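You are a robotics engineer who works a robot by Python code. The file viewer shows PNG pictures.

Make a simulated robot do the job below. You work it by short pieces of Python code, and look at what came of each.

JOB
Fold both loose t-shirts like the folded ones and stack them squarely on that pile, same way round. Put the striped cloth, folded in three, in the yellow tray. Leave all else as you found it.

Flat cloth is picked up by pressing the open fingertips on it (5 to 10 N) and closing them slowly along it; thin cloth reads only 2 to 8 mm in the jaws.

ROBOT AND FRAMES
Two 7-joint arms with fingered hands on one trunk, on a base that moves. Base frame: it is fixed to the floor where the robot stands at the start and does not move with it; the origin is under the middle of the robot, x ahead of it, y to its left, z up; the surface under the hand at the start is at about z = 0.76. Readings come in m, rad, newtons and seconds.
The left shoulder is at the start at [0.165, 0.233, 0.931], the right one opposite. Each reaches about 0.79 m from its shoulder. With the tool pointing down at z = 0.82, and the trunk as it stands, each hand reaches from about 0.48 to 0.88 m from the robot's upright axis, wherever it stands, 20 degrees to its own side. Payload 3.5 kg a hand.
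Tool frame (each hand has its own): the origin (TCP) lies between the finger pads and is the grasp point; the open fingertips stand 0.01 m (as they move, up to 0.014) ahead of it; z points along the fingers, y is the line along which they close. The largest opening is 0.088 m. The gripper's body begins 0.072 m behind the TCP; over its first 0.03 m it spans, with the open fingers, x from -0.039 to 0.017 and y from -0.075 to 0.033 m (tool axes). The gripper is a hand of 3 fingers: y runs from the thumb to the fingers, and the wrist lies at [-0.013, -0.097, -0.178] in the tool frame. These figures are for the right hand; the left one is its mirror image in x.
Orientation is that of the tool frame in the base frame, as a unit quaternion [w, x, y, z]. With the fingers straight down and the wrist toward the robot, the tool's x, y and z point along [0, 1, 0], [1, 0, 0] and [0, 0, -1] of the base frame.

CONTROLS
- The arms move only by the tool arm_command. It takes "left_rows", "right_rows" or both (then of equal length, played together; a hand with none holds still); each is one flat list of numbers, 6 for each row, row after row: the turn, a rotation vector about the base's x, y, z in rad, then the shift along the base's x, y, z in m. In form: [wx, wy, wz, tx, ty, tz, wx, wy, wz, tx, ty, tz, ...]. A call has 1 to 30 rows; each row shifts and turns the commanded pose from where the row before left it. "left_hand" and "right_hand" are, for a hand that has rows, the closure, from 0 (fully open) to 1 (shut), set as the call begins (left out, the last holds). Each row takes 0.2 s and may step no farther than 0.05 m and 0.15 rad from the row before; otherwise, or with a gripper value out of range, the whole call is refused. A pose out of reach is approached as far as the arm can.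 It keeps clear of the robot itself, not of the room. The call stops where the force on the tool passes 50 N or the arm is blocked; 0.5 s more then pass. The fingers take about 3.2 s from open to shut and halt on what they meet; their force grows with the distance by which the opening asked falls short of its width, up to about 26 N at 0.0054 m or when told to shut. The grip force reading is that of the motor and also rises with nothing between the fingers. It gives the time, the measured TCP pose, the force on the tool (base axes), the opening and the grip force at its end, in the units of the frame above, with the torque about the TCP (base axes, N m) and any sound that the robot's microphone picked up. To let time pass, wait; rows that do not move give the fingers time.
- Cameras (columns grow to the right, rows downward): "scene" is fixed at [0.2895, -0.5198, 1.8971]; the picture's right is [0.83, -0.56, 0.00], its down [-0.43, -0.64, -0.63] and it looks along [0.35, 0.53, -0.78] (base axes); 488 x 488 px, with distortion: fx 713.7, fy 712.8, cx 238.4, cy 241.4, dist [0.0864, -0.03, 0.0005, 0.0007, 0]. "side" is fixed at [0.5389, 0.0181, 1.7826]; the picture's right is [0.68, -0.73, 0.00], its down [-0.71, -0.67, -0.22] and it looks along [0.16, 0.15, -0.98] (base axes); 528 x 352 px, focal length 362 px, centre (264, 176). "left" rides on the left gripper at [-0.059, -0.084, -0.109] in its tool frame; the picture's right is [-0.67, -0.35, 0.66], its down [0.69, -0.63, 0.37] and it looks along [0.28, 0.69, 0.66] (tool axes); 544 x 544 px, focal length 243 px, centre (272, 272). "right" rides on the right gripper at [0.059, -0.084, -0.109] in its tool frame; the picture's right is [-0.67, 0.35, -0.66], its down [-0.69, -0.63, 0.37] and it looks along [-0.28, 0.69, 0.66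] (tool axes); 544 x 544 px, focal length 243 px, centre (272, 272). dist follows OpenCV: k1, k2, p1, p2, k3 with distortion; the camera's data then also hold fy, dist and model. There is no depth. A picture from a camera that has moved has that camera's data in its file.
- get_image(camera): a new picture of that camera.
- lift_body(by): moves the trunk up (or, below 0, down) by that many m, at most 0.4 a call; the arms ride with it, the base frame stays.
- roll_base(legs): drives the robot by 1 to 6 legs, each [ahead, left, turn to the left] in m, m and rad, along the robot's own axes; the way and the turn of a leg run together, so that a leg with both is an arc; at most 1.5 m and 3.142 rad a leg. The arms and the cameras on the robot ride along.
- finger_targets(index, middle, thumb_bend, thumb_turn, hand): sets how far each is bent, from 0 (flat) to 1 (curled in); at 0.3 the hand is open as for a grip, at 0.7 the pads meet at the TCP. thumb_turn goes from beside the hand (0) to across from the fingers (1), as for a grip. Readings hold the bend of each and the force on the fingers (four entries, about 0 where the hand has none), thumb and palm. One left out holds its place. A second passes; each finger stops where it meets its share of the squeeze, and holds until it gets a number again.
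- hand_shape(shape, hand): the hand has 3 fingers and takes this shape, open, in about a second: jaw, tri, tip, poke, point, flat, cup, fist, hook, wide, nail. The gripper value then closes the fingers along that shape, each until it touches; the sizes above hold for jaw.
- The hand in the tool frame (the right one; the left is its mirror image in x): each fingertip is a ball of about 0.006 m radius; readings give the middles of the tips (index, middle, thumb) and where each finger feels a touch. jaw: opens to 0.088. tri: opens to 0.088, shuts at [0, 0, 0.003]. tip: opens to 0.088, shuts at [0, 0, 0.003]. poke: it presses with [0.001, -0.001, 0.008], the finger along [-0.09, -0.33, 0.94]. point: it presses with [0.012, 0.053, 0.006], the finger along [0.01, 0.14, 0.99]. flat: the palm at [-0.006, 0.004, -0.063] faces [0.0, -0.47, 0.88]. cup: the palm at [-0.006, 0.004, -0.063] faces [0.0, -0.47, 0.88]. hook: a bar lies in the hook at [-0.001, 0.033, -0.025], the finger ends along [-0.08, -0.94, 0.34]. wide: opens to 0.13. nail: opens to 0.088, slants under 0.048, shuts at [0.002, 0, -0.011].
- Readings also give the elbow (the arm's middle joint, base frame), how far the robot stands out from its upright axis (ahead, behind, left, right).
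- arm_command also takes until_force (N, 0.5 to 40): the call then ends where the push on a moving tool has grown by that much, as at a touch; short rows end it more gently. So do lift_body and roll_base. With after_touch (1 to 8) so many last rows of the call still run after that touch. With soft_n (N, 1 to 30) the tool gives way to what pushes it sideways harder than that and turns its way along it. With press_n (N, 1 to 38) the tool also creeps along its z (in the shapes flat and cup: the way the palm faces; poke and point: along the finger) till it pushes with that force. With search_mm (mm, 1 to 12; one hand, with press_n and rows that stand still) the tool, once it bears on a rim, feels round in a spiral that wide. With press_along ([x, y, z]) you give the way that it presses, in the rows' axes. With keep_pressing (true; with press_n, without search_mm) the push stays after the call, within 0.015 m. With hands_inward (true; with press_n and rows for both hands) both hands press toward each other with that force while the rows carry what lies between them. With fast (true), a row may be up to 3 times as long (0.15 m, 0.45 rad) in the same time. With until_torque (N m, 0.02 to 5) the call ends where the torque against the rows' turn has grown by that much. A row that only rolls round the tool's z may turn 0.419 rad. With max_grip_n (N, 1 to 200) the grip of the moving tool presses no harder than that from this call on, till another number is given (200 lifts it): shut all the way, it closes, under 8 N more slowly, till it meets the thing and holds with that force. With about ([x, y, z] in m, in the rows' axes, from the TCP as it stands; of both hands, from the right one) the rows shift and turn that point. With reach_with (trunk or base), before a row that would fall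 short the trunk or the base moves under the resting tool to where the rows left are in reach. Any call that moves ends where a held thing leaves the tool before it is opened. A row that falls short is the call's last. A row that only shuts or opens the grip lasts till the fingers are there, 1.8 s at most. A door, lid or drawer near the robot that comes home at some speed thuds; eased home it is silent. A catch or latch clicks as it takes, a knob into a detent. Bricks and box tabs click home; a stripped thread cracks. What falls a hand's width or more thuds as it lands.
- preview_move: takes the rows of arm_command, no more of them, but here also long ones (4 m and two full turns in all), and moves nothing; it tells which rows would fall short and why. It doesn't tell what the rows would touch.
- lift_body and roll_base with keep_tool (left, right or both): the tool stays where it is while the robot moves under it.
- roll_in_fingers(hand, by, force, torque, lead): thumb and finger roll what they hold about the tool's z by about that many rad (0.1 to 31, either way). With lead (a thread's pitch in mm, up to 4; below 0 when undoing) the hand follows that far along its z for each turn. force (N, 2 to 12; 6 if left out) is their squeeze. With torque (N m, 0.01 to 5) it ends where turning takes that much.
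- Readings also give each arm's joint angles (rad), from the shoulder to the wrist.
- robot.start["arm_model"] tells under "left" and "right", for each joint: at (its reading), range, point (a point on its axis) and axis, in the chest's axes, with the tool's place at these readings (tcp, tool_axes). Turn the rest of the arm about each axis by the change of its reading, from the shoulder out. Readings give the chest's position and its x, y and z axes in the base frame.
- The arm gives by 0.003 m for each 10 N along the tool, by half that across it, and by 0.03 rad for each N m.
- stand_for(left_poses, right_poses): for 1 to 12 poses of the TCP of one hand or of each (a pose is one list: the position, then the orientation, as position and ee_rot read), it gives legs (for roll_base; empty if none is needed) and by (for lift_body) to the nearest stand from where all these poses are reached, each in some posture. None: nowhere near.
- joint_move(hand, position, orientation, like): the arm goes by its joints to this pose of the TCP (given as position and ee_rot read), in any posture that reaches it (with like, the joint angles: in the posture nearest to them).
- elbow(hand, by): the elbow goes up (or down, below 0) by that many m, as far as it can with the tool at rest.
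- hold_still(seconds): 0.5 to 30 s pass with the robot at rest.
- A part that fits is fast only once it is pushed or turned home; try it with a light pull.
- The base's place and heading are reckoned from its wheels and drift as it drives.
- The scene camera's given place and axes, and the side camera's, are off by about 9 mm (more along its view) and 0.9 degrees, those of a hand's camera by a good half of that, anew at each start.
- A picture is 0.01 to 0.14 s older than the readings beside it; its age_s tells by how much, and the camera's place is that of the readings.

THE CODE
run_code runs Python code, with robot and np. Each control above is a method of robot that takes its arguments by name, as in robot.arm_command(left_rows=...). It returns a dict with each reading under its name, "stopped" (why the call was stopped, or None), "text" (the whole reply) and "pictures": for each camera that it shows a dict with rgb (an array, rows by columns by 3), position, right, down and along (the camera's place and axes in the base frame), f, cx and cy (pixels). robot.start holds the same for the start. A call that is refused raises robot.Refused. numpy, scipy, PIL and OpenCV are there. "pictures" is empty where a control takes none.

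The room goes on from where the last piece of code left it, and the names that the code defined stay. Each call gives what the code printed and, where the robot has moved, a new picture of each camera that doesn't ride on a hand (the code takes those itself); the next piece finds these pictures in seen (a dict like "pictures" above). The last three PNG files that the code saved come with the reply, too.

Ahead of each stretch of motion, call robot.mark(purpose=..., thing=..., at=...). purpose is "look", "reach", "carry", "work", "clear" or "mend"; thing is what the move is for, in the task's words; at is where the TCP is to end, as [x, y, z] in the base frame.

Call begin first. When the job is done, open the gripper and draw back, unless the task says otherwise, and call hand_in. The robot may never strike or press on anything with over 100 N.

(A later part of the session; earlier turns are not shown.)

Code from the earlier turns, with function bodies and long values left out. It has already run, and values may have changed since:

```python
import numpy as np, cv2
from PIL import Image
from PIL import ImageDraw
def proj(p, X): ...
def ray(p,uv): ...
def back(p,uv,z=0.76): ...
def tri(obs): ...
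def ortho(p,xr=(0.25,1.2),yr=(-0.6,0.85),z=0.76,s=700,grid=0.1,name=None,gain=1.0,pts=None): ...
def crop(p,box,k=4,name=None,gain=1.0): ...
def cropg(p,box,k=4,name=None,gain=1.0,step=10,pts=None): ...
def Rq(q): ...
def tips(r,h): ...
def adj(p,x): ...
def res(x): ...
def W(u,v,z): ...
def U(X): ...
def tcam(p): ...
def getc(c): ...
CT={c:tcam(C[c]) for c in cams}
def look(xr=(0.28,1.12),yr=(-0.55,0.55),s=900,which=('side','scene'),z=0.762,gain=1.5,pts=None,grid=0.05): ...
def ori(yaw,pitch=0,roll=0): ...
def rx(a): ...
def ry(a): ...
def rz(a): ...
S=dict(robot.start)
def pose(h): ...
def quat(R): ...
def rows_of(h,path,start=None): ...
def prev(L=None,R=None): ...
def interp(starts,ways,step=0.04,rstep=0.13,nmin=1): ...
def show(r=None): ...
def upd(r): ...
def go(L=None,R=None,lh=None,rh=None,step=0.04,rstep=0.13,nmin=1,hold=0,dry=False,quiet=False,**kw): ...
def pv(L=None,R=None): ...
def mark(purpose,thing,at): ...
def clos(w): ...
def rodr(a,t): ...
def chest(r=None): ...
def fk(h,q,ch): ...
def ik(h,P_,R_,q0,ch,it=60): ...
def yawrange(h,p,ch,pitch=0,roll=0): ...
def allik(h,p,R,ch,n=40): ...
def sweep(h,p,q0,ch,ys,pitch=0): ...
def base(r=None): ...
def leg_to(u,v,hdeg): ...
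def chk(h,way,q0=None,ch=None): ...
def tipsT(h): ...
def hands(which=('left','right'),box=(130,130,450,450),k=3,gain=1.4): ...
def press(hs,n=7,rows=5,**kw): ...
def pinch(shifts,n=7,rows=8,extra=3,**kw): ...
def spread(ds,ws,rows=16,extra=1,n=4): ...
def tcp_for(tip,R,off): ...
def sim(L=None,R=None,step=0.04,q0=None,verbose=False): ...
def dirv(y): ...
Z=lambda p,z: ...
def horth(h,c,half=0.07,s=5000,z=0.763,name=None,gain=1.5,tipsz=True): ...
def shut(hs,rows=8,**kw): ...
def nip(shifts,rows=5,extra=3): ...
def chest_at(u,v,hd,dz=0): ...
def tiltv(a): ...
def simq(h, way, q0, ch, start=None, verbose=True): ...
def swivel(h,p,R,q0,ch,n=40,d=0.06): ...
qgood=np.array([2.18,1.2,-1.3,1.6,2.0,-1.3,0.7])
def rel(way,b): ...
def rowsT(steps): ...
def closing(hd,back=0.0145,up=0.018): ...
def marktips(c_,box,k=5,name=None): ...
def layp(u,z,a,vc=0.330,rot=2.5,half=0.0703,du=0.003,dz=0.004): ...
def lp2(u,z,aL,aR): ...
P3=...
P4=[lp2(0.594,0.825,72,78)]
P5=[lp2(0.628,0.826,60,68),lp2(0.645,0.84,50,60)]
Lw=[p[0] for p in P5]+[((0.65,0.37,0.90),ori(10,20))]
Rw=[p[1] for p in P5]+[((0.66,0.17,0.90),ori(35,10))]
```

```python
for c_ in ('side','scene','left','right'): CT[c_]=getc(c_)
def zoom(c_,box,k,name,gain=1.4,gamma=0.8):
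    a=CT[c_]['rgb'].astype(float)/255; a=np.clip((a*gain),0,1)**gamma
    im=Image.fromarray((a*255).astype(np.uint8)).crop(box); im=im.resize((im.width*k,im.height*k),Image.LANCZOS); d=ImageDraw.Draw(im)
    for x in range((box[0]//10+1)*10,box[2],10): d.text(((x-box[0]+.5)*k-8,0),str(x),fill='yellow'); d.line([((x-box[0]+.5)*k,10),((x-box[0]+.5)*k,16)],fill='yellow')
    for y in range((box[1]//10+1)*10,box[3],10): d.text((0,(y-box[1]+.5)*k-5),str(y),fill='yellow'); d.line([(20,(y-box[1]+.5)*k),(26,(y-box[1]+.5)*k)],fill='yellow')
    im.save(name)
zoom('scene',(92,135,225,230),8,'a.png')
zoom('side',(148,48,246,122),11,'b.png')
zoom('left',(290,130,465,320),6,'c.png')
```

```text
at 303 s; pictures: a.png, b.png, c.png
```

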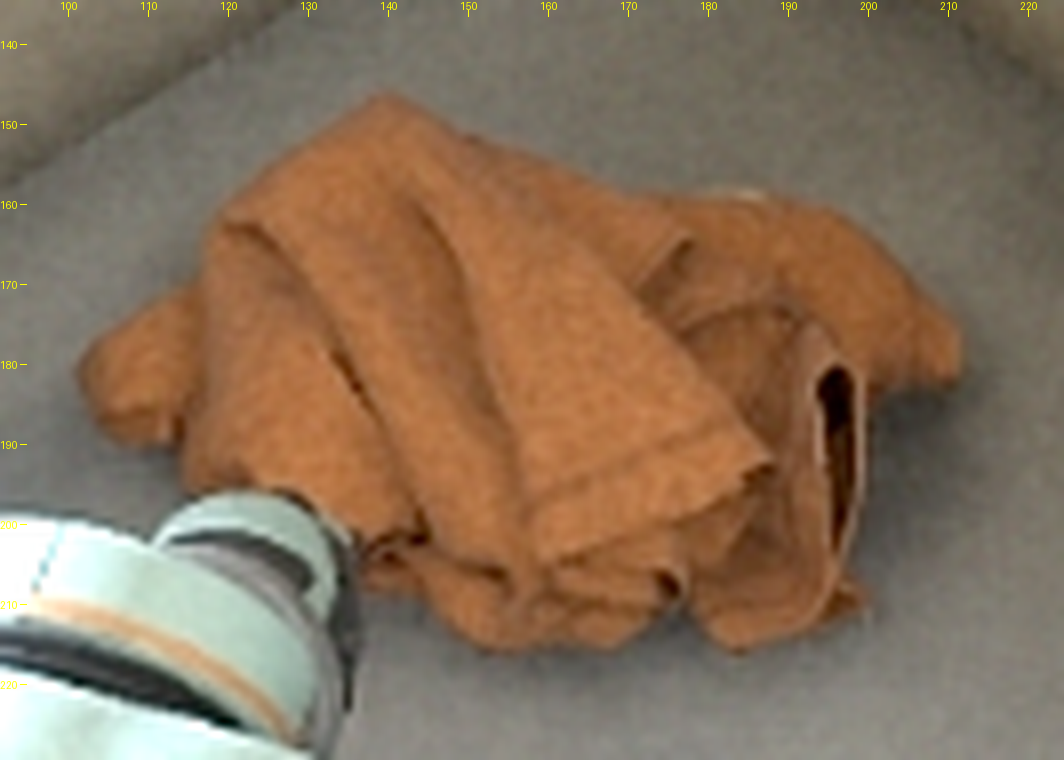

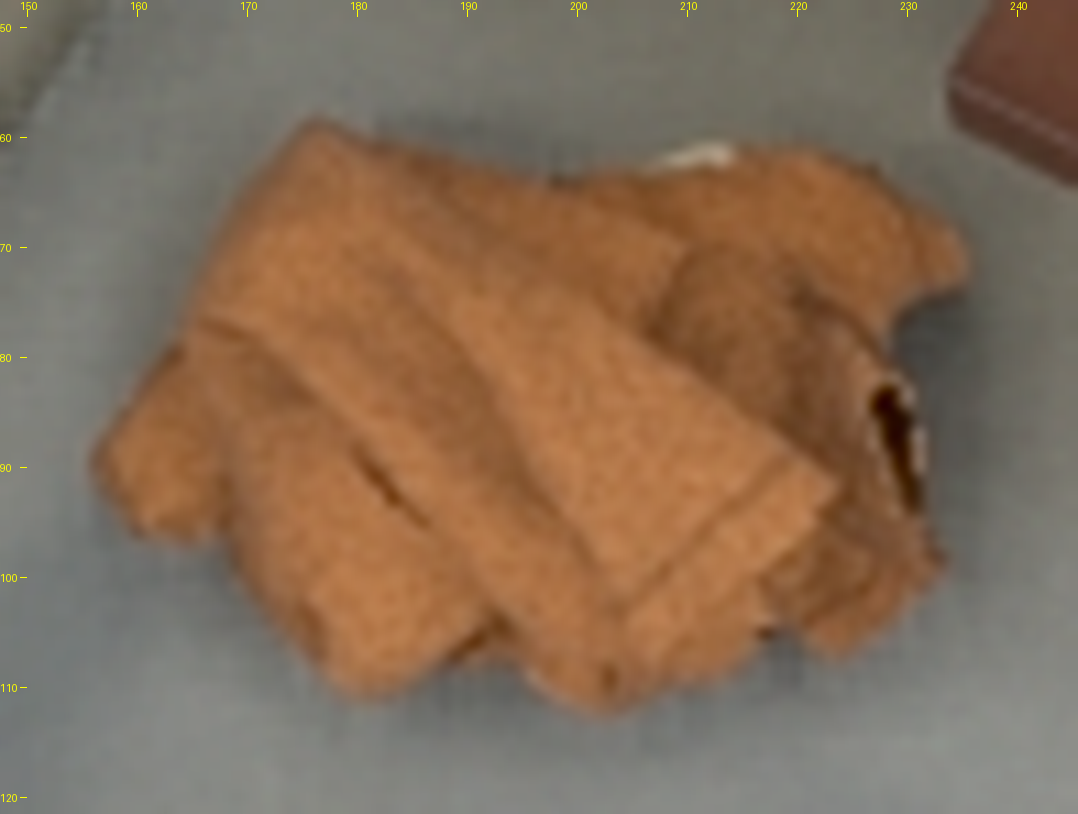

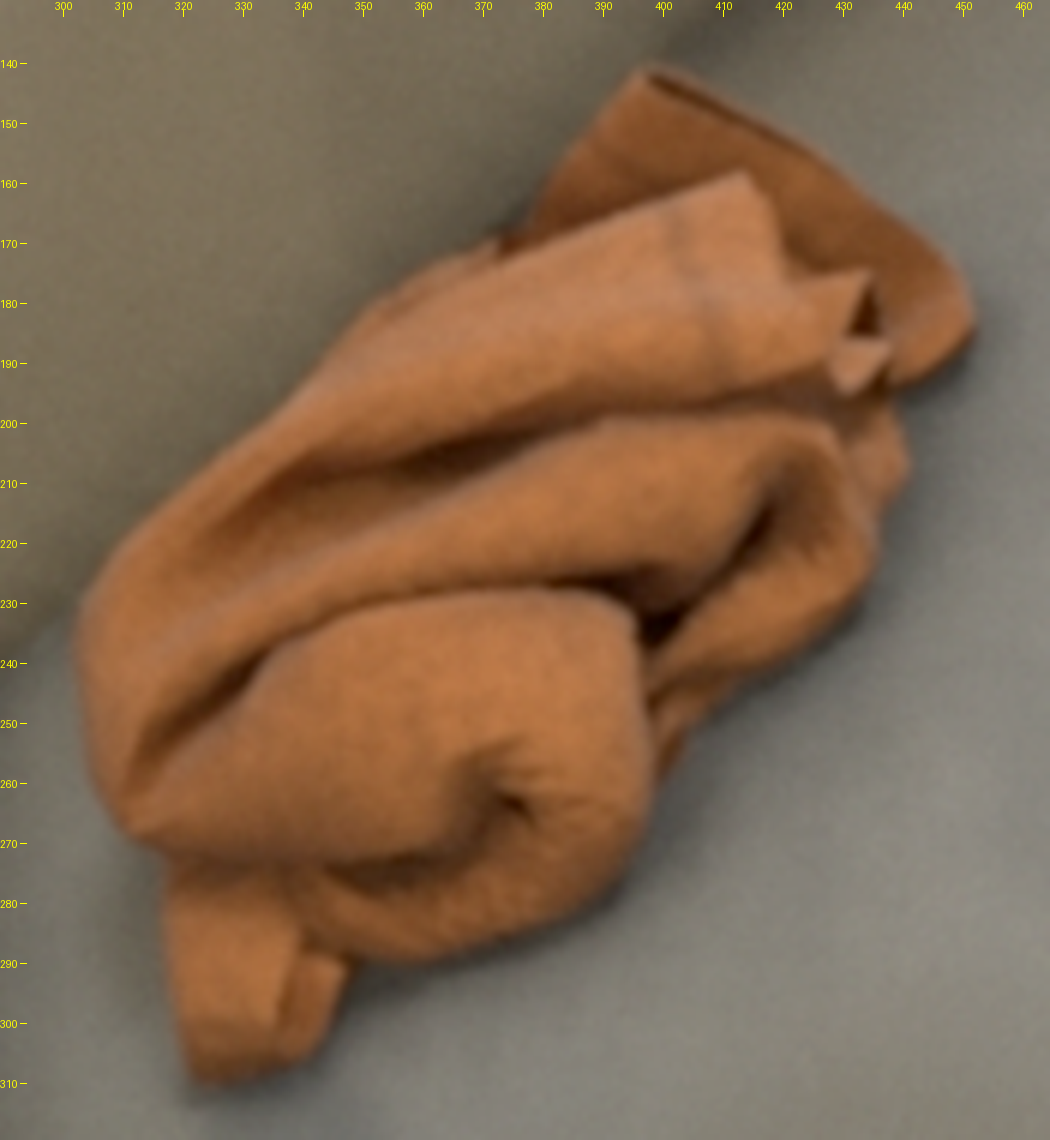

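```python
def T3(name,**obs):
    X,res=tri([(CT[k],np.array(v,float)) for k,v in obs.items()]); print(name,np.round(X,4),np.round(res,4)); return X
T3('corner',scene=(188,192.3),side=(223.5,91.5),left=(413.5,158))
T3('stitch end',scene=(183.5,187),side=(219.5,88),left=(401,163.5))
T3('hem b',scene=(176,200),side=(216.5,99),left=(420,175.5))
T3('hem c',scene=(175,204),side=(217.5,103),left=(434.5,174.5))
T3('hem d',scene=(159,205),side=(205,107),left=(428,191))
T3('sleeve tip',scene=(196,179.5),side=(227.5,81),left=(397,140))
T3('top far',scene=(140,146),side=(176.5,58.5),left=(305,228))
T3('flap side mid',scene=(171,172),side=(207,78),left=(372,174))
print(np.round(CT['scene']['position'],3),np.round(CT['side']['position'],3))
```

```text
corner [0.874  0.2182 0.8088] [0.003  0.0024 0.0053]
stitch end [0.875  0.2319 0.8141] [0.0028 0.0021 0.0048]
hem b [0.8478 0.2277 0.7983] [0.0033 0.0028 0.006 ]
hem c [0.8387 0.2199 0.7953] [0.0011 0.0026 0.0033]
hem d [0.8093 0.24   0.8017] [0.0026 0.0017 0.0034]
sleeve tip [0.8979 0.2169 0.8315] [0.0034 0.0017 0.005 ]
top far [0.8829 0.3757 0.8341] [0.0032 0.001  0.0024]
flap side mid [0.8745 0.2677 0.8329] [0.0019 0.002  0.0008]
[ 0.163 -0.568  1.899] [ 0.53  -0.109  1.773]
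at 303 s; pictures: none, as the robot has not moved
```

```python
for b in [(0.06,-0.09,0),(0.08,-0.09,0),(0.08,-0.05,-8),(0.10,-0.08,-5)]:
    c2=chest_at(*b); print(b)
    for Rg_ in (ori(-110,-20,35),ori(-100,-15,40),ori(-90,-20,40)):
        q=simq('left',[((0.84,0.2,0.88),ori(-50,20,20)),((0.86,0.232,0.85),Rg_),((0.86,0.232,0.805),Rg_)],S['left_joint angles'],c2)
print('right')
for b in [(0.08,-0.06,15),(0.10,-0.08,15),(0.07,-0.10,25)]:
    c2=chest_at(*b); print(b, np.round(fk('left',qgood,c2)[2][1],2))
    for Rg_ in (ori(60,45),ori(50,45),ori(60,40,-15)):
        q=simq('right',[((0.86,0.232,0.805),Rg_)],S['right_joint angles'],c2)
print(S['stands out'])
```

```text
(0.06, -0.09, 0)
   left: err 0.000 elb z[0.92,0.94] v[0.28,0.35] end [0.49 0.29 0.92] wrist vmax 0.31 end [0.77 0.3  0.98] q [ 1.72  0.94 -0.66  0.72  2.06 -1.6  -1.47]
   left: err 0.000 elb z[0.90,0.94] v[0.29,0.35] end [0.47 0.31 0.9 ] wrist vmax 0.31 end [0.75 0.3  0.96] q [ 1.61  1.01 -0.62  0.92  2.01 -1.4  -1.36]
   left: err 0.000 elb z[0.90,0.94] v[0.30,0.35] end [0.47 0.32 0.9 ] wrist vmax 0.29 end [0.74 0.26 0.97] q [ 1.61  1.07 -0.75  1.1   1.76 -1.26 -1.02]
(0.08, -0.09, 0)
   left: err 0.000 elb z[0.91,0.94] v[0.30,0.36] end [0.49 0.32 0.91] wrist vmax 0.31 end [0.77 0.3  0.98] q [ 1.64  1.03 -0.65  0.93  2.08 -1.57 -1.38]
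   left: err 0.000 elb z[0.89,0.94] v[0.30,0.36] end [0.48 0.34 0.89] wrist vmax 0.31 end [0.75 0.3  0.96] q [ 1.54  1.09 -0.62  1.08  2.01 -1.37 -1.29]
   left: err 0.000 elb z[0.90,0.94] v[0.30,0.36] end [0.47 0.34 0.9 ] wrist vmax 0.29 end [0.74 0.26 0.97] q [ 1.56  1.14 -0.75  1.23  1.76 -1.25 -0.94]
(0.08, -0.05, -8)
   left: err 0.000 elb z[0.91,0.94] v[0.29,0.40] end [0.5  0.36 0.91] wrist vmax 0.31 end [0.77 0.3  0.98] q [ 1.45  1.27 -0.61  1.19  2.12 -1.47 -1.26]
   left: err 0.000 elb z[0.90,0.94] v[0.29,0.40] end [0.48 0.38 0.9 ] wrist vmax 0.31 end [0.75 0.3  0.96] q [ 1.35  1.33 -0.58  1.31  2.04 -1.26 -1.19]
   left: err 0.000 elb z[0.92,0.94] v[0.29,0.40] end [0.48 0.38 0.92] wrist vmax 0.29 end [0.74 0.26 0.97] q [ 1.42  1.37 -0.71  1.44  1.76 -1.18 -0.81]
(0.1, -0.08, -5)
   left: err 0.000 elb z[0.91,0.94] v[0.28,0.39] end [0.5  0.35 0.91] wrist vmax 0.31 end [0.77 0.3  0.98] q [ 1.45  1.26 -0.6   1.21  2.14 -1.5  -1.28]
   left: err 0.000 elb z[0.90,0.94] v[0.28,0.39] end [0.48 0.37 0.9 ] wrist vmax 0.31 end [0.75 0.3  0.96] q [ 1.35  1.32 -0.56  1.32  2.06 -1.28 -1.22]
   left: err 0.000 elb z[0.91,0.94] v[0.28,0.39] end [0.48 0.37 0.91] wrist vmax 0.29 end [0.74 0.26 0.97] q [ 1.41  1.36 -0.69  1.46  1.79 -1.19 -0.85]
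right
(0.08, -0.06, 15) [0.18 0.21 0.94]
   right: err 0.000 elb z[0.91,1.00] v[-0.21,-0.16] end [ 0.59 -0.16  0.91] wrist vmax 0.07 end [0.77 0.06 0.86] q [ 1.94  0.51 -1.53  0.82  0.85  0.1   0.8 ]
   right: err 0.000 elb z[0.88,1.00] v[-0.20,-0.17] end [ 0.59 -0.17  0.88] wrist vmax 0.08 end [0.74 0.08 0.86] q [ 1.8   0.49 -1.19  0.95  0.3  -0.29  1.26]
   right: err 0.000 elb z[0.92,1.00] v[-0.20,-0.16] end [ 0.59 -0.16  0.92] wrist vmax 0.07 end [0.76 0.07 0.88] q [ 1.97  0.51 -1.51  0.88  0.86 -0.09  0.63]
(0.1, -0.08, 15) [0.2  0.19 0.94]
   right: err 0.000 elb z[0.90,1.00] v[-0.22,-0.18] end [ 0.61 -0.18  0.9 ] wrist vmax 0.06 end [0.77 0.06 0.86] q [ 1.88  0.48 -1.36  0.87  0.67 -0.03  0.89]
   right: err 0.000 elb z[0.88,1.00] v[-0.22,-0.18] end [ 0.61 -0.18  0.88] wrist vmax 0.08 end [0.74 0.08 0.86] q [ 1.81  0.46 -1.2   0.99  0.24 -0.36  1.36]
   right: err 0.000 elb z[0.91,1.00] v[-0.22,-0.17] end [ 0.61 -0.17  0.91] wrist vmax 0.07 end [0.76 0.07 0.88] q [ 1.94  0.48 -1.41  0.92  0.7  -0.19  0.76]
(0.07, -0.1, 25) [0.12 0.18 0.94]
   right: err 0.000 elb z[0.90,1.00] v[-0.19,-0.16] end [ 0.61 -0.18  0.9 ] wrist vmax 0.12 end [0.77 0.06 0.86] q [ 1.79  0.72 -1.29  0.97  0.64 -0.05  0.9 ]
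   right: err 0.000 elb z[0.88,1.00] v[-0.18,-0.16] end [ 0.61 -0.18  0.88] wrist vmax 0.12 end [0.74 0.08 0.86] q [ 1.73  0.7  -1.16  1.08  0.24 -0.38  1.39]
   right: err 0.000 elb z[0.91,1.00] v[-0.18,-0.16] end [ 0.61 -0.17  0.91] wrist vmax 0.12 end [0.76 0.07 0.88] q [ 1.86  0.72 -1.35  1.02  0.68 -0.21  0.77]
[0.88, 0.25, 0.43, 0.33]
at 303 s; pictures: none, as the robot has not moved
```

```python
mark('reach','orange t-shirt',(0.858,0.23,0.805))
r=upd(robot.roll_base(legs=[leg_to(0.06,-0.09,0)])); show(r); print(base())
Rg1=ori(-102,-15,35)
Lw=[((0.86,0.16,0.90),ori(-55,5,22)),((0.855,0.226,0.875),Rg1)]
Rw=[((0.79,-0.07,0.89),ori(40,20)),((0.76,-0.04,0.87),ori(75,30))]
sim(L=Lw,R=Rw)
```

```text
t=305.0 stopped=None
 left: p=[0.893  0.0797 0.8988] F=[0.2 0.4 0.7] w=0.0363 g=0.0 ff=[0.0, 0.0, 0.1, 0.1, 0.0, 0.0] elb=[0.502 0.262 0.947] q=[ 1.87  0.92 -0.88  1.1   1.45 -1.1   0.59]
 right: p=[ 0.8069 -0.1005  0.8996] F=[-0.6 -1.1  0.4] w=0.0361 g=0.0 ff=[0.0, 0.1, 0.1, 0.1, 0.0, 0.0] elb=[ 0.512 -0.361  1.018] q=[ 2.22  0.7  -1.33  1.26  1.54 -1.44  1.42] ['stops so far: 1']
(np.float64(0.05744495080445917), np.float64(-0.09242687718988056), np.float64(-0.35844960955647664))
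 left: maxerr 0.000 elbow zmin 0.946 v[0.27,0.29] end [0.49 0.28 0.95] wrist zmin 1.04 zmax 1.06 umax 0.76 vmax 0.29 qend [ 1.83  0.99 -0.65  0.72  2.11 -1.7  -1.27] q4[0.72,1.07]
 right: maxerr 0.000 elbow zmin 0.898 v[-0.41,-0.37] end [ 0.52 -0.39  0.9 ] wrist zmin 0.98 zmax 1.05 umax 0.73 vmax -0.14 qend [ 1.78  0.68 -0.83  1.19  2.17 -1.   -0.38] q4[1.19,1.39]
12 rows: every row is in reach
at 305 s; pictures: scene, side
```

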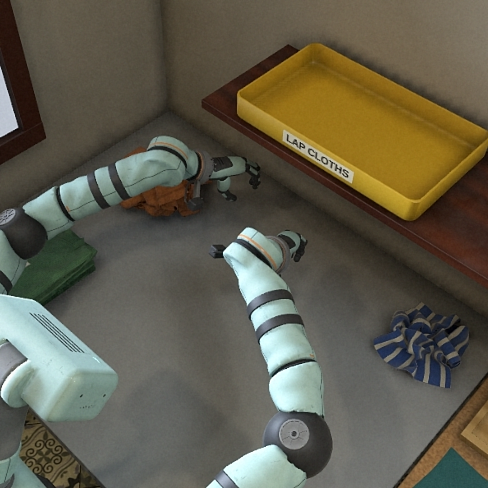

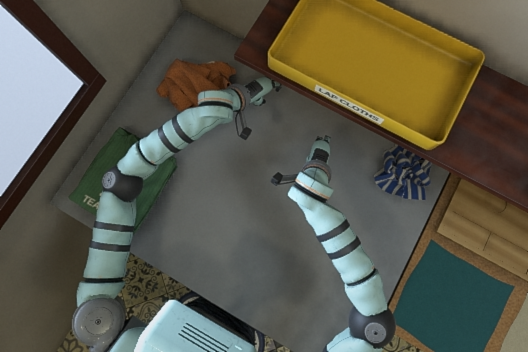

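```python
Lw=[((0.87,0.16,0.895),ori(-55,5,22)),((0.855,0.222,0.865),Rg1)]
Rw=[((0.79,-0.08,0.89),ori(40,15)),((0.77,-0.06,0.88),ori(70,22))]
go(L=Lw,R=Rw,lh=clos(0.04))
for c_ in ('side','scene','left','right'): CT[c_]=getc(c_)
print(tipsT('left'))
zoom('left',(150,150,544,544),3,'a.png',gain=1.2)
a=np.ravel(proj(CT['right'],np.array([0.86,0.23,0.81]))).astype(int); print(a)
zoom('right',(a[0]-80,a[1]-80,a[0]+80,a[1]+80),7,'b.png',gain=1.2)
```

```text
t=307.9 stopped=None
 left: p=[0.8543 0.2225 0.8645] F=[0.2 0.8 0.6] w=0.0400 g=0.2 ff=[0.1, 0.0, 0.0, 0.0, 0.1, 0.1] elb=[0.488 0.291 0.939] q=[ 1.78  1.   -0.59  0.8   2.08 -1.7  -1.24]
 right: p=[ 0.7702 -0.0595  0.8804] F=[-1.6 -0.1  0.5] w=0.0361 g=0.1 ff=[0.0, 0.0, 0.0, 0.0, 0.0, 0.0] elb=[ 0.517 -0.393  0.925] q=[ 1.85  0.71 -0.86  1.19  2.07 -1.11 -0.16] ["left joints allow a turn about the tool's z of: [0.349, -3.84]", "right joints allow a turn about the tool's z of: [2.618, -0.698]", 'stops so far: 1']
[[0.8511 0.1982 0.854 ]
 [0.8618 0.1954 0.8616]
 [0.8571 0.2487 0.8681]]
[246 223]
at 308 s; pictures: scene, side, a.png, b.png
```

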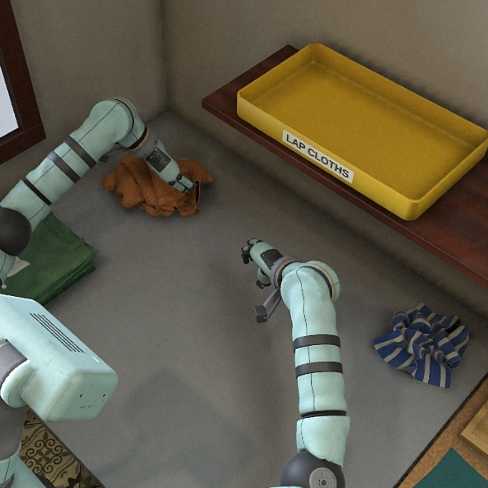

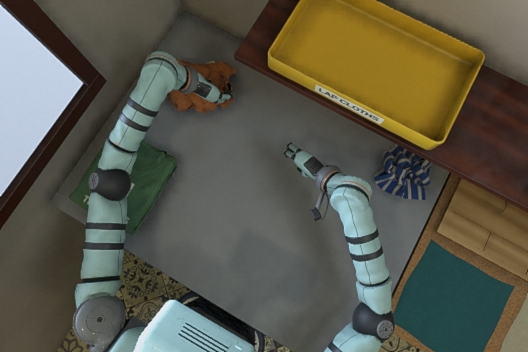

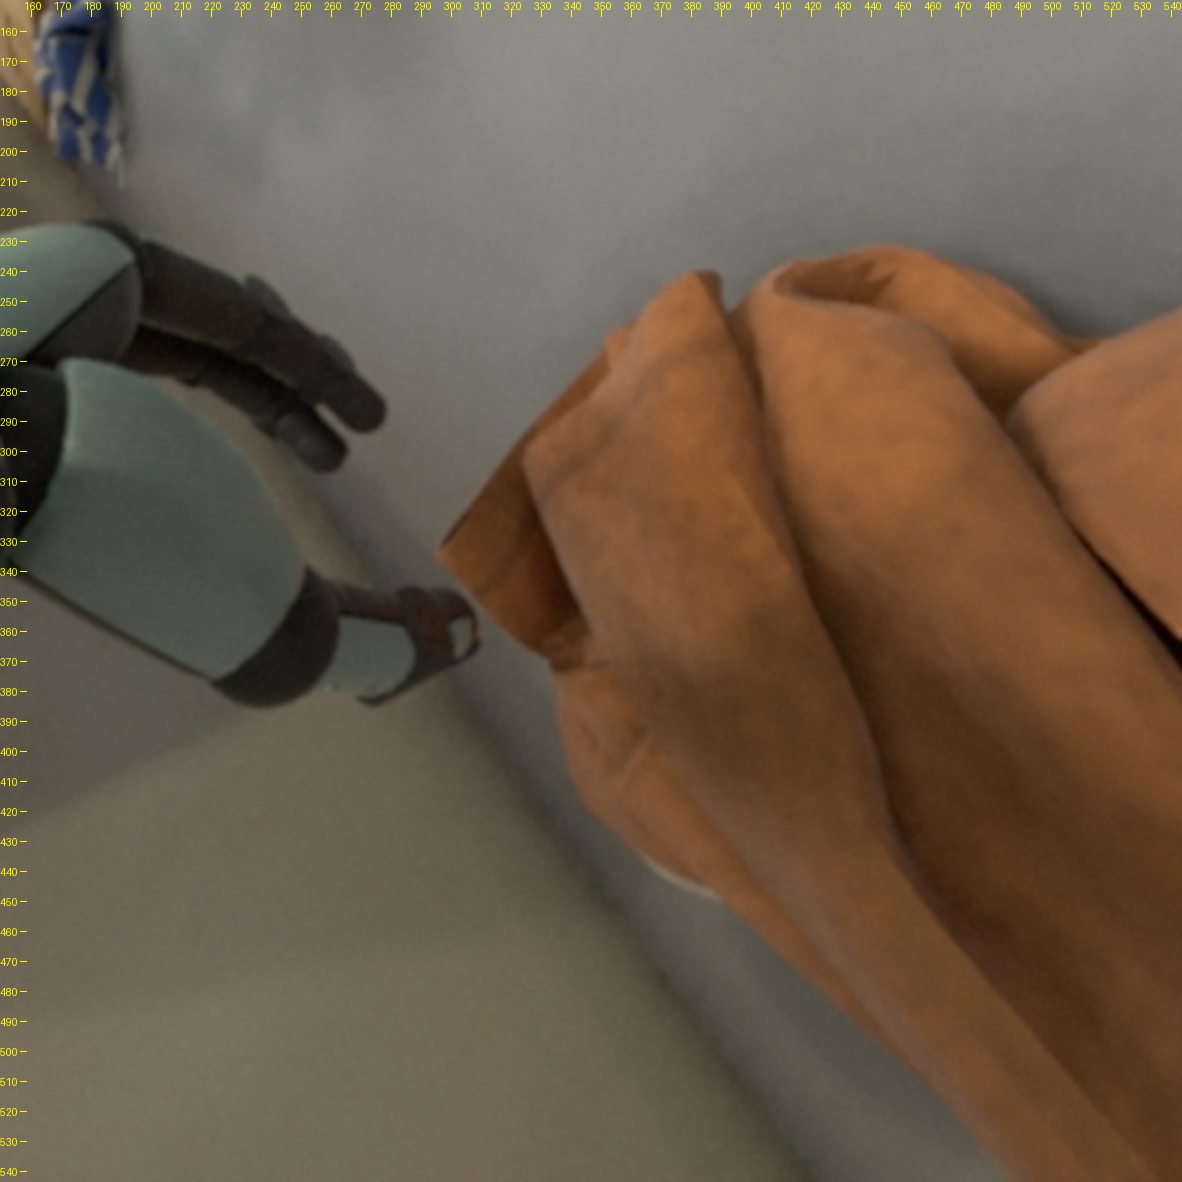

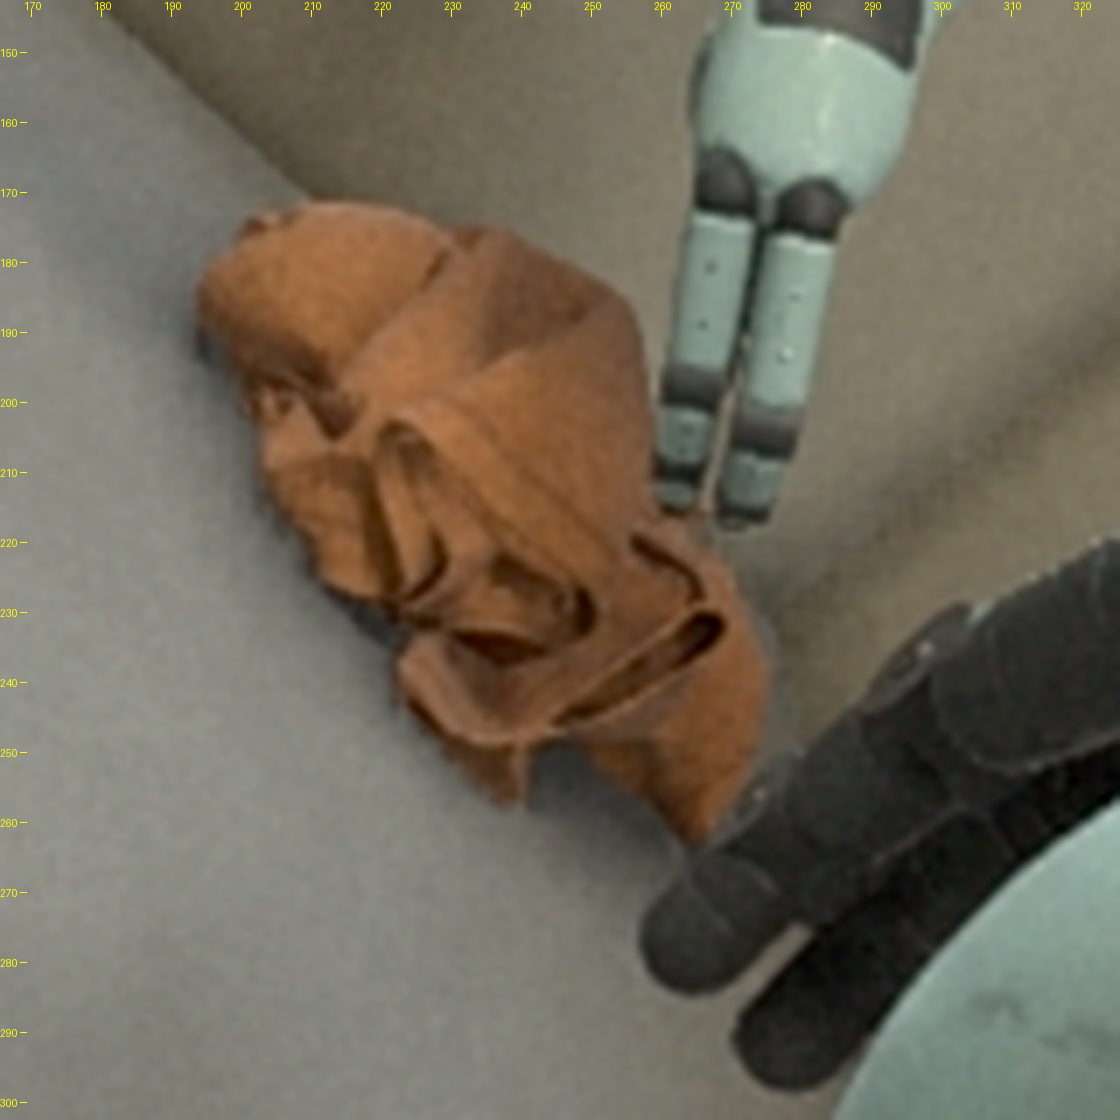

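```python
T3('corner',left=(324,303),right=(250.5,227),scene=(188,192.3))
T3('corner LR',left=(324,303),right=(250.5,227))
T3('far tip other',left=(296,333),right=(268.5,231.5))
T3('near top',left=(382,241),right=(221.5,203.5))
T3('other near',left=(352,259),right=(223,238))
def epi(c0,uv,c1,zs):
    for z in zs:
        X=back(CT[c0],np.array(uv,float),z); print(z,np.round(X,3),np.round(np.ravel(proj(CT[c1],X)),1))
epi('left',(340,285),'right',(0.79,0.80,0.81,0.82))
epi('left',(355,330),'right',(0.81,0.82,0.83))
epi('right',(240,234),'scene',(0.78,0.79,0.80))
epi('right',(238,242),'scene',(0.77,0.78,0.79))
```

```text
corner [0.8654 0.2128 0.8158] [0.0014 0.0034 0.0035]
corner LR [0.8637 0.2152 0.8169] [0.0011 0.0011]
far tip other [0.8912 0.2118 0.8336] [0.001 0.001]
near top [0.8056 0.2321 0.8085] [0.0008 0.0008]
other near [0.8413 0.2004 0.7771] [0.0046 0.0046]
0.79 [0.865 0.205 0.79 ] [241.  240.3]
0.8 [0.857 0.211 0.8  ] [241.4 232. ]
0.81 [0.849 0.217 0.81 ] [241.9 223.5]
0.82 [0.84  0.224 0.82 ] [242.3 214.9]
0.81 [0.871 0.241 0.81 ] [250.  224.5]
0.82 [0.861 0.245 0.82 ] [249.8 216.3]
0.83 [0.851 0.25  0.83 ] [249.7 207.9]
0.78 [0.875 0.247 0.78 ] [179.  193.1]
0.79 [0.864 0.224 0.79 ] [182.6 198.2]
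0.8 [0.852 0.2   0.8  ] [186.4 203.4]
0.77 [0.879 0.235 0.77 ] [184.4 198.4]
0.78 [0.868 0.213 0.78 ] [187.6 202.9]
0.79 [0.857 0.192 0.79 ] [190.9 207.6]
at 308 s; pictures: none, as the robot has not moved
```

```python
Rg1=ori(-104,-26,33)
Lw=[((0.851,0.226,0.835),Rg1),((0.851,0.229,0.8105),Rg1)]
sim(L=Lw,step=0.015)
go(L=Lw,step=0.012)
for c_ in ('left','right'): CT[c_]=getc(c_)
print(tipsT('left'))
zoom('left',(150,150,544,544),3,'a.png',gain=1.2)
a=np.ravel(proj(CT['right'],np.array([0.86,0.23,0.81]))).astype(int)
zoom('right',(a[0]-60,a[1]-60,a[0]+60,a[1]+60),8,'b.png',gain=1.2)
```

```text
left: maxerr 0.000 elbow zmin 0.911 v[0.29,0.30] end [0.48 0.3  0.91] wrist zmin 0.99 zmax 1.02 umax 0.76 vmax 0.28 qend [ 1.67  1.01 -0.68  0.96  1.88 -1.55 -1.17] q4[0.86,0.96]
4 rows: every row is in reach
t=309.5 stopped=None
 left: p=[0.8509 0.2292 0.8104] F=[-0.8  1.4  1.5] w=0.0400 g=0.1 ff=[0.0, 0.0, 0.0, 0.0, 0.1, 0.0] elb=[0.477 0.308 0.915] q=[ 1.67  1.04 -0.7   1.    1.9  -1.54 -1.15]
 right: p=[ 0.7698 -0.0598  0.8802] F=[-1.4 -0.1  0.4] w=0.0361 g=0.1 ff=[0.0, 0.0, 0.0, 0.0, 0.1, 0.0] elb=[ 0.516 -0.394  0.925] q=[ 1.85  0.71 -0.86  1.2   2.07 -1.11 -0.16] ["left joints allow a turn about the tool's z of: [0.698, -4.014]", 'stops so far: 1']
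[[0.8495 0.2069 0.7959]
 [0.8604 0.2037 0.803 ]
 [0.8516 0.2545 0.8185]]
at 310 s; pictures: scene, side, a.png, b.png
```

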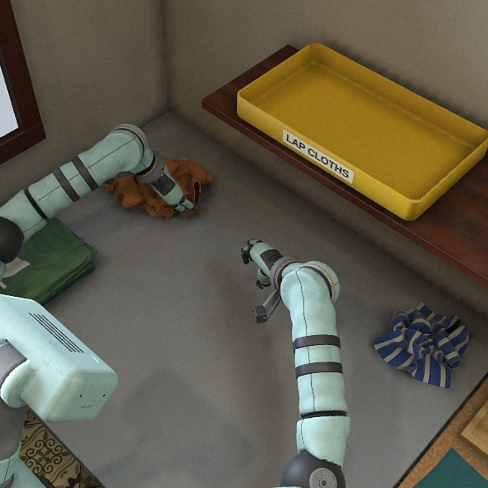

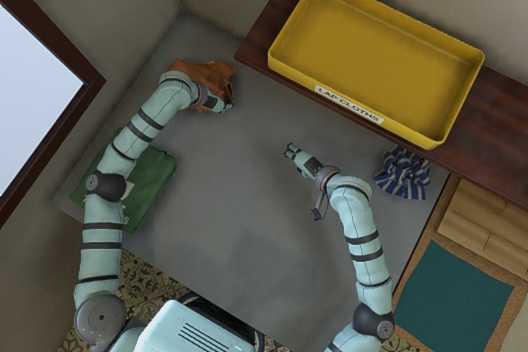

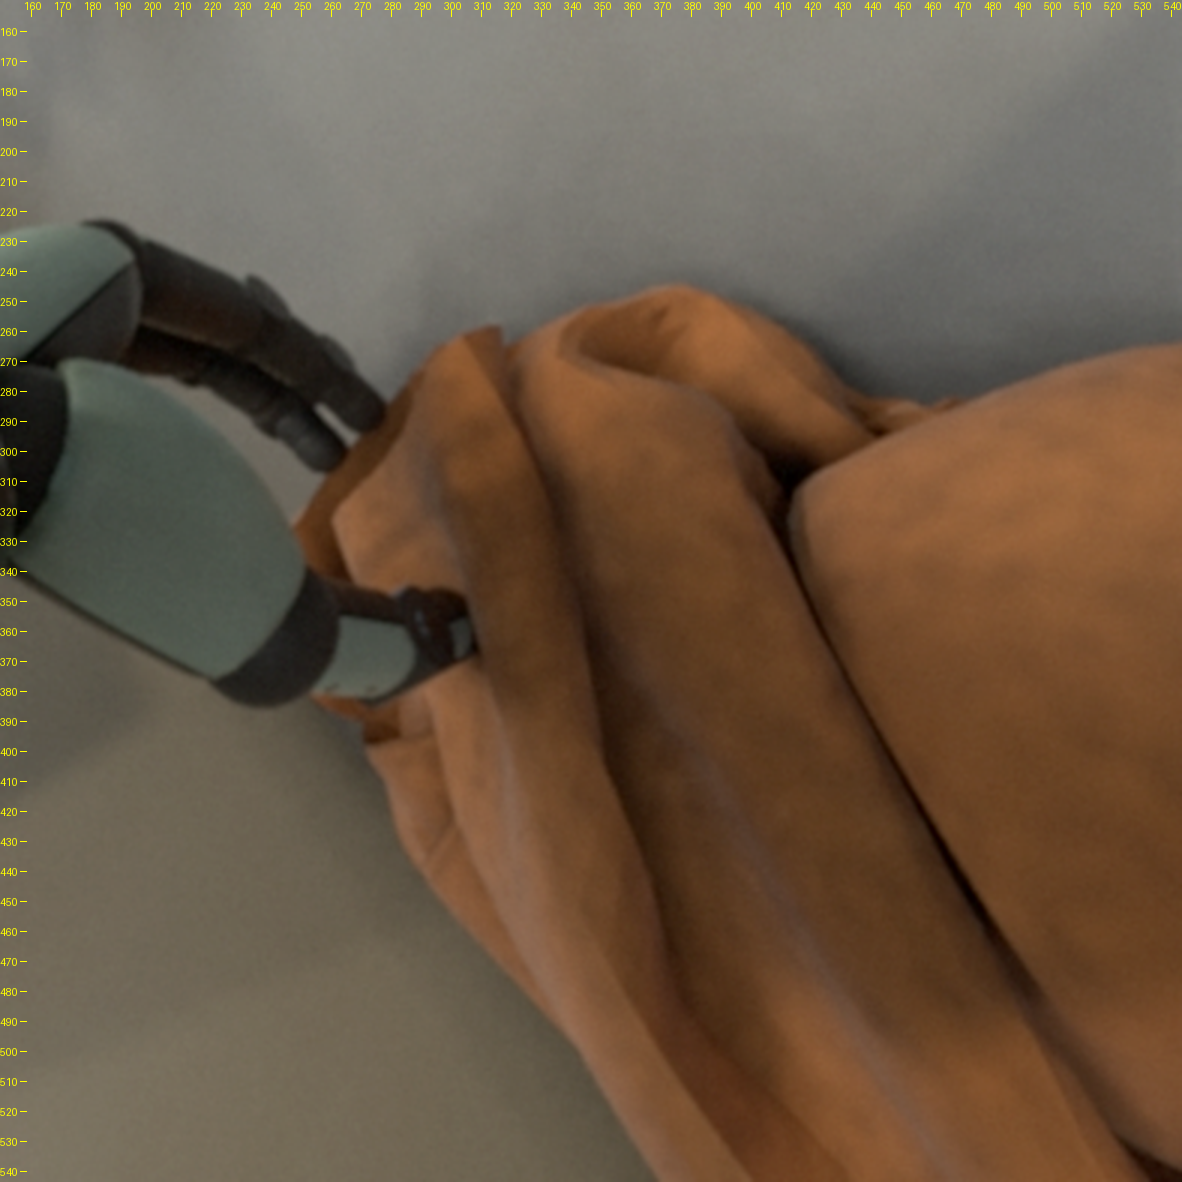

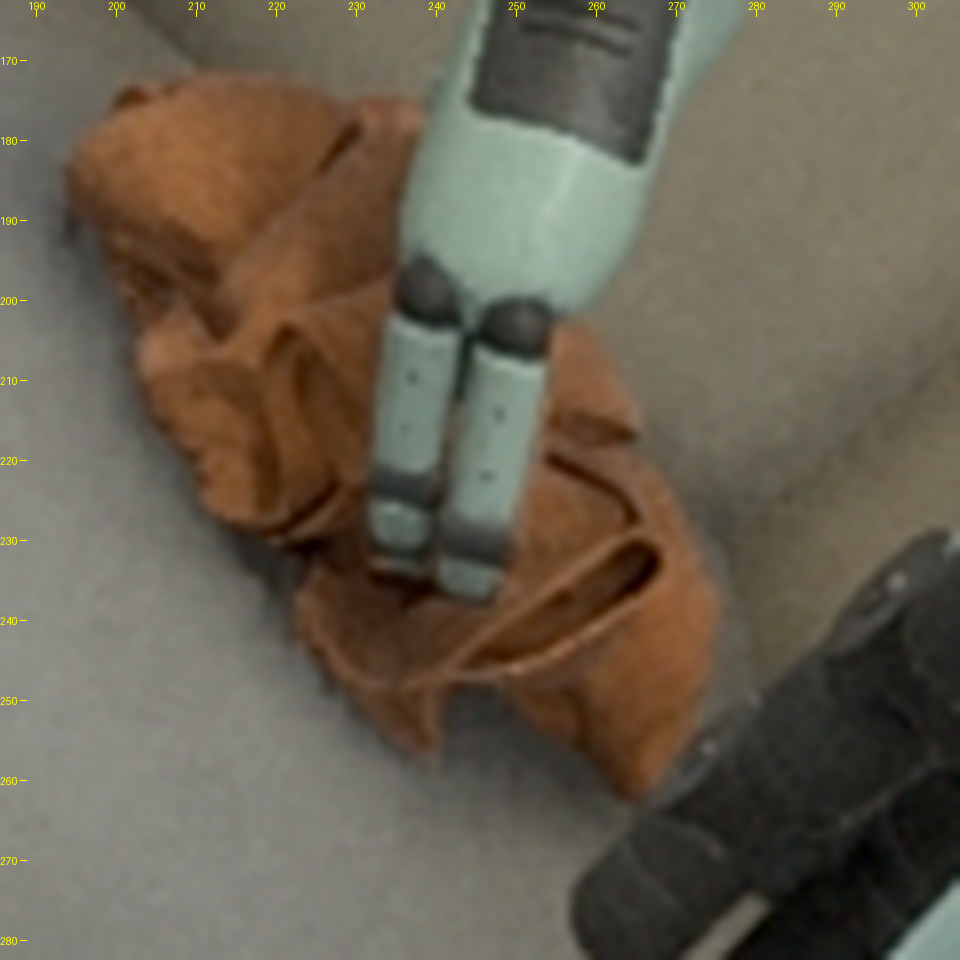

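```python
st=[(0,0,-0.003),(0,0.001,-0.002),(0,0.002,0),(0,0.002,0),(0,0.002,0.001),(0,0.002,0.002),(0,0.001,0.002),(0,0,0),(0,0,0),(0,0,0),(0,0,0)]
r=upd(robot.arm_command(left_rows=rowsT(st),left_hand=1)); show(r); print(S['left_fingertips'])
mark('work','orange t-shirt',(0.80,0.12,0.93))
go(L=[((0.845,0.225,0.85),Rg1),((0.82,0.18,0.90),ori(-95,-15,28))],step=0.02)
for c_ in ('left','right','scene'): CT[c_]=getc(c_)
zoom('left',(150,150,544,544),3,'a.png',gain=1.2)
a=np.ravel(proj(CT['right'],np.array([0.84,0.22,0.85]))).astype(int)
zoom('right',(a[0]-90,a[1]-90,a[0]+90,a[1]+90),6,'b.png',gain=1.2)
```

```text
t=312.4 stopped=None
 left: p=[0.8511 0.2392 0.8107] F=[-0.   0.7 -0.5] w=0.0000 g=25.8 ff=[0.0, 0.0, 0.1, 0.1, 0.0, 0.1] elb=[0.476 0.309 0.916] q=[ 1.66  1.05 -0.69  0.98  1.91 -1.55 -1.18]
 right: p=[ 0.7698 -0.0598  0.8803] F=[-1.4 -0.1  0.4] w=0.0361 g=0.1 ff=[0.0, 0.1, 0.0, 0.0, 0.0, 0.0] elb=[ 0.516 -0.394  0.925] q=[ 1.85  0.71 -0.86  1.2   2.07 -1.11 -0.16] ["left joints allow a turn about the tool's z of: [0.698, -4.014]", 'stops so far: 1']
[[-0.0062, 0.0017, 0.0033], [0.0092, -0.0036, 0.0032], [-0.0003, -0.0074, 0.004]]
t=314.3 stopped=None
 left: p=[0.82   0.1795 0.9006] F=[ 0.1  1.1 -0.1] w=0.0000 g=26.3 ff=[0.0, 0.0, 0.0, 0.0, 0.0, 0.1] elb=[0.485 0.293 0.961] q=[ 1.86  1.04 -0.71  1.01  2.12 -1.79 -0.8 ]
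 right: p=[ 0.7698 -0.0599  0.8803] F=[-1.4  0.2  0.3] w=0.0361 g=0.1 ff=[0.0, 0.1, 0.1, 0.0, 0.0, 0.1] elb=[ 0.516 -0.394  0.924] q=[ 1.85  0.71 -0.86  1.2   2.07 -1.11 -0.16] ["left joints allow a turn about the tool's z of: [0.524, -3.665]", 'stops so far: 1']
at 314 s; pictures: scene, side, a.png, b.png
```

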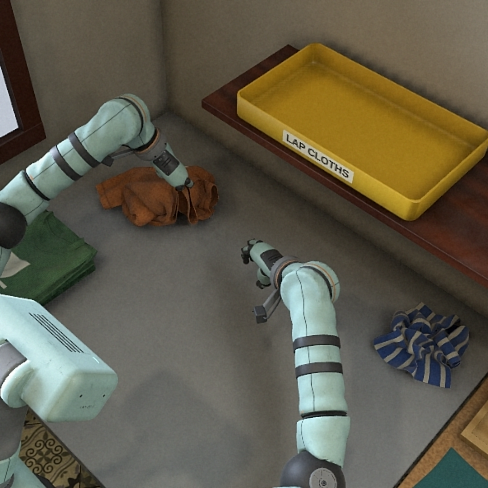

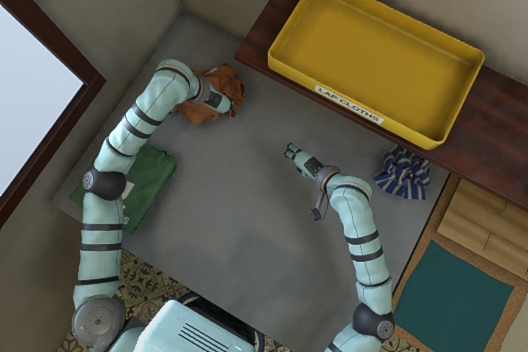

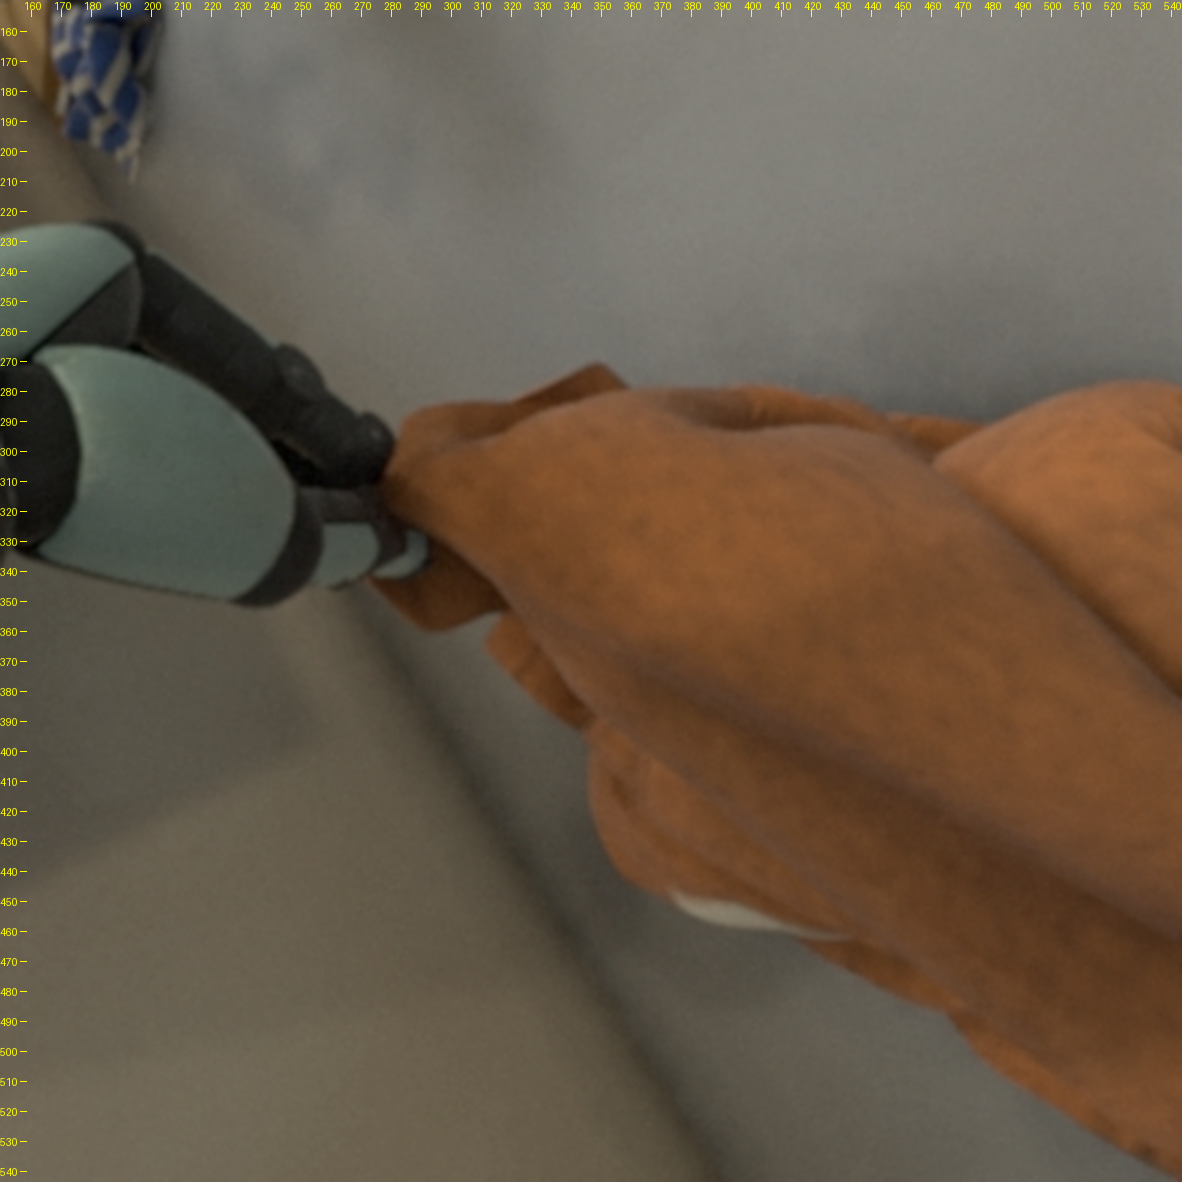

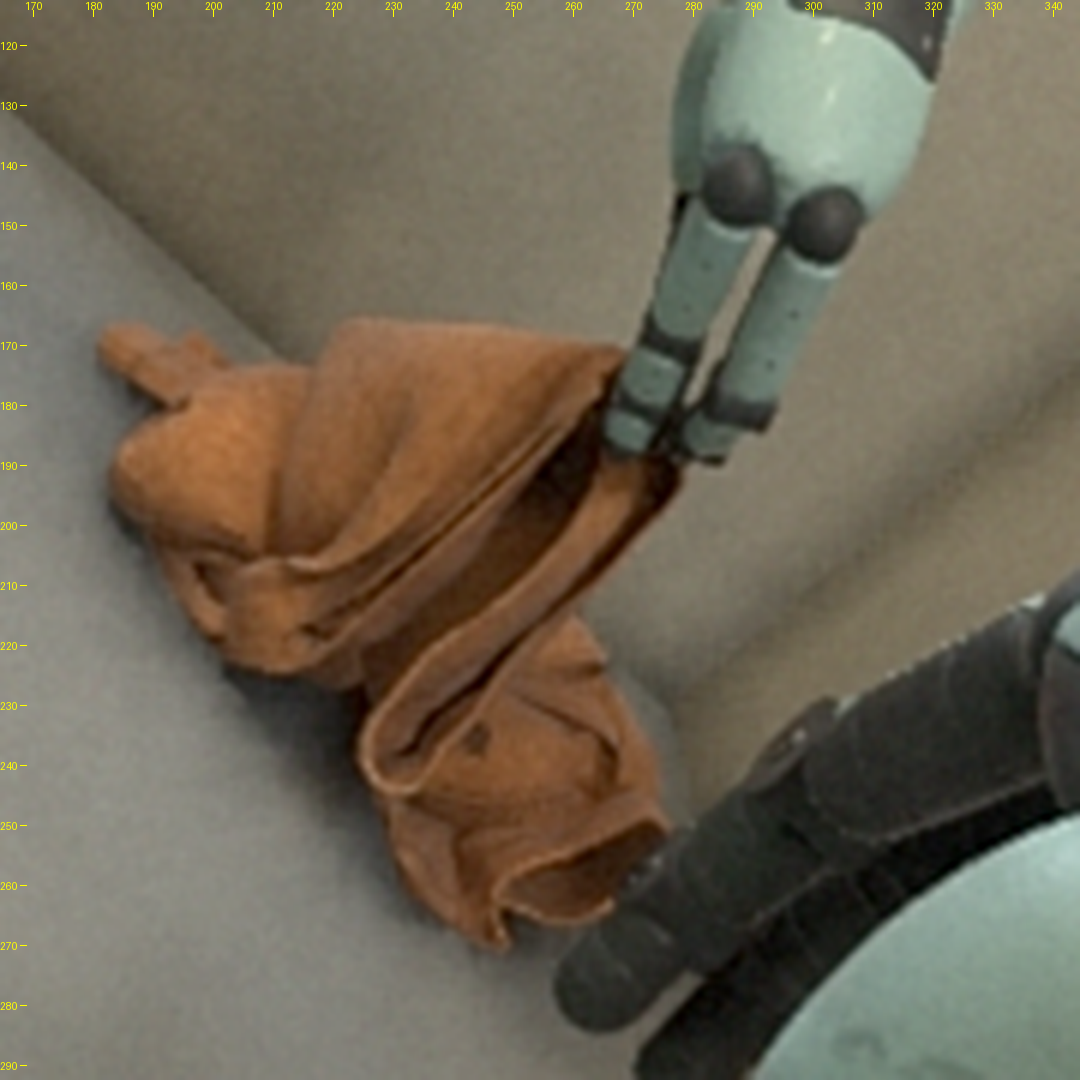

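```python
mark('work','orange t-shirt',(0.68,-0.08,1.31))
Lw=[((0.78,0.07,0.98),ori(-80,5,18)),((0.73,-0.04,1.13),ori(-60,30,8)),((0.69,-0.07,1.31),ori(-45,58,0))]
Rw=[((0.75,-0.17,0.90),ori(65,25)),((0.70,-0.26,0.96),ori(60,35)),((0.68,-0.29,1.02),ori(60,50))]
sim(L=Lw,R=Rw,step=0.03)
```

```text
left: maxerr 0.000 elbow zmin 0.964 v[0.23,0.28] end [0.47 0.23 1.09] wrist zmin 1.09 zmax 1.32 umax 0.74 vmax 0.22 qend [ 2.41  0.93 -0.69  1.26  1.64 -1.04  0.61] q4[1.00,1.30]
 right: maxerr 0.000 elbow zmin 0.914 v[-0.59,-0.41] end [ 0.38 -0.59  0.91] wrist zmin 1.01 zmax 1.06 umax 0.72 vmax -0.24 qend [ 1.27  1.4  -0.23  1.74  2.49 -0.83 -0.35] q4[1.24,1.74]
19 rows: every row is in reach
at 314 s; pictures: scene, side
```

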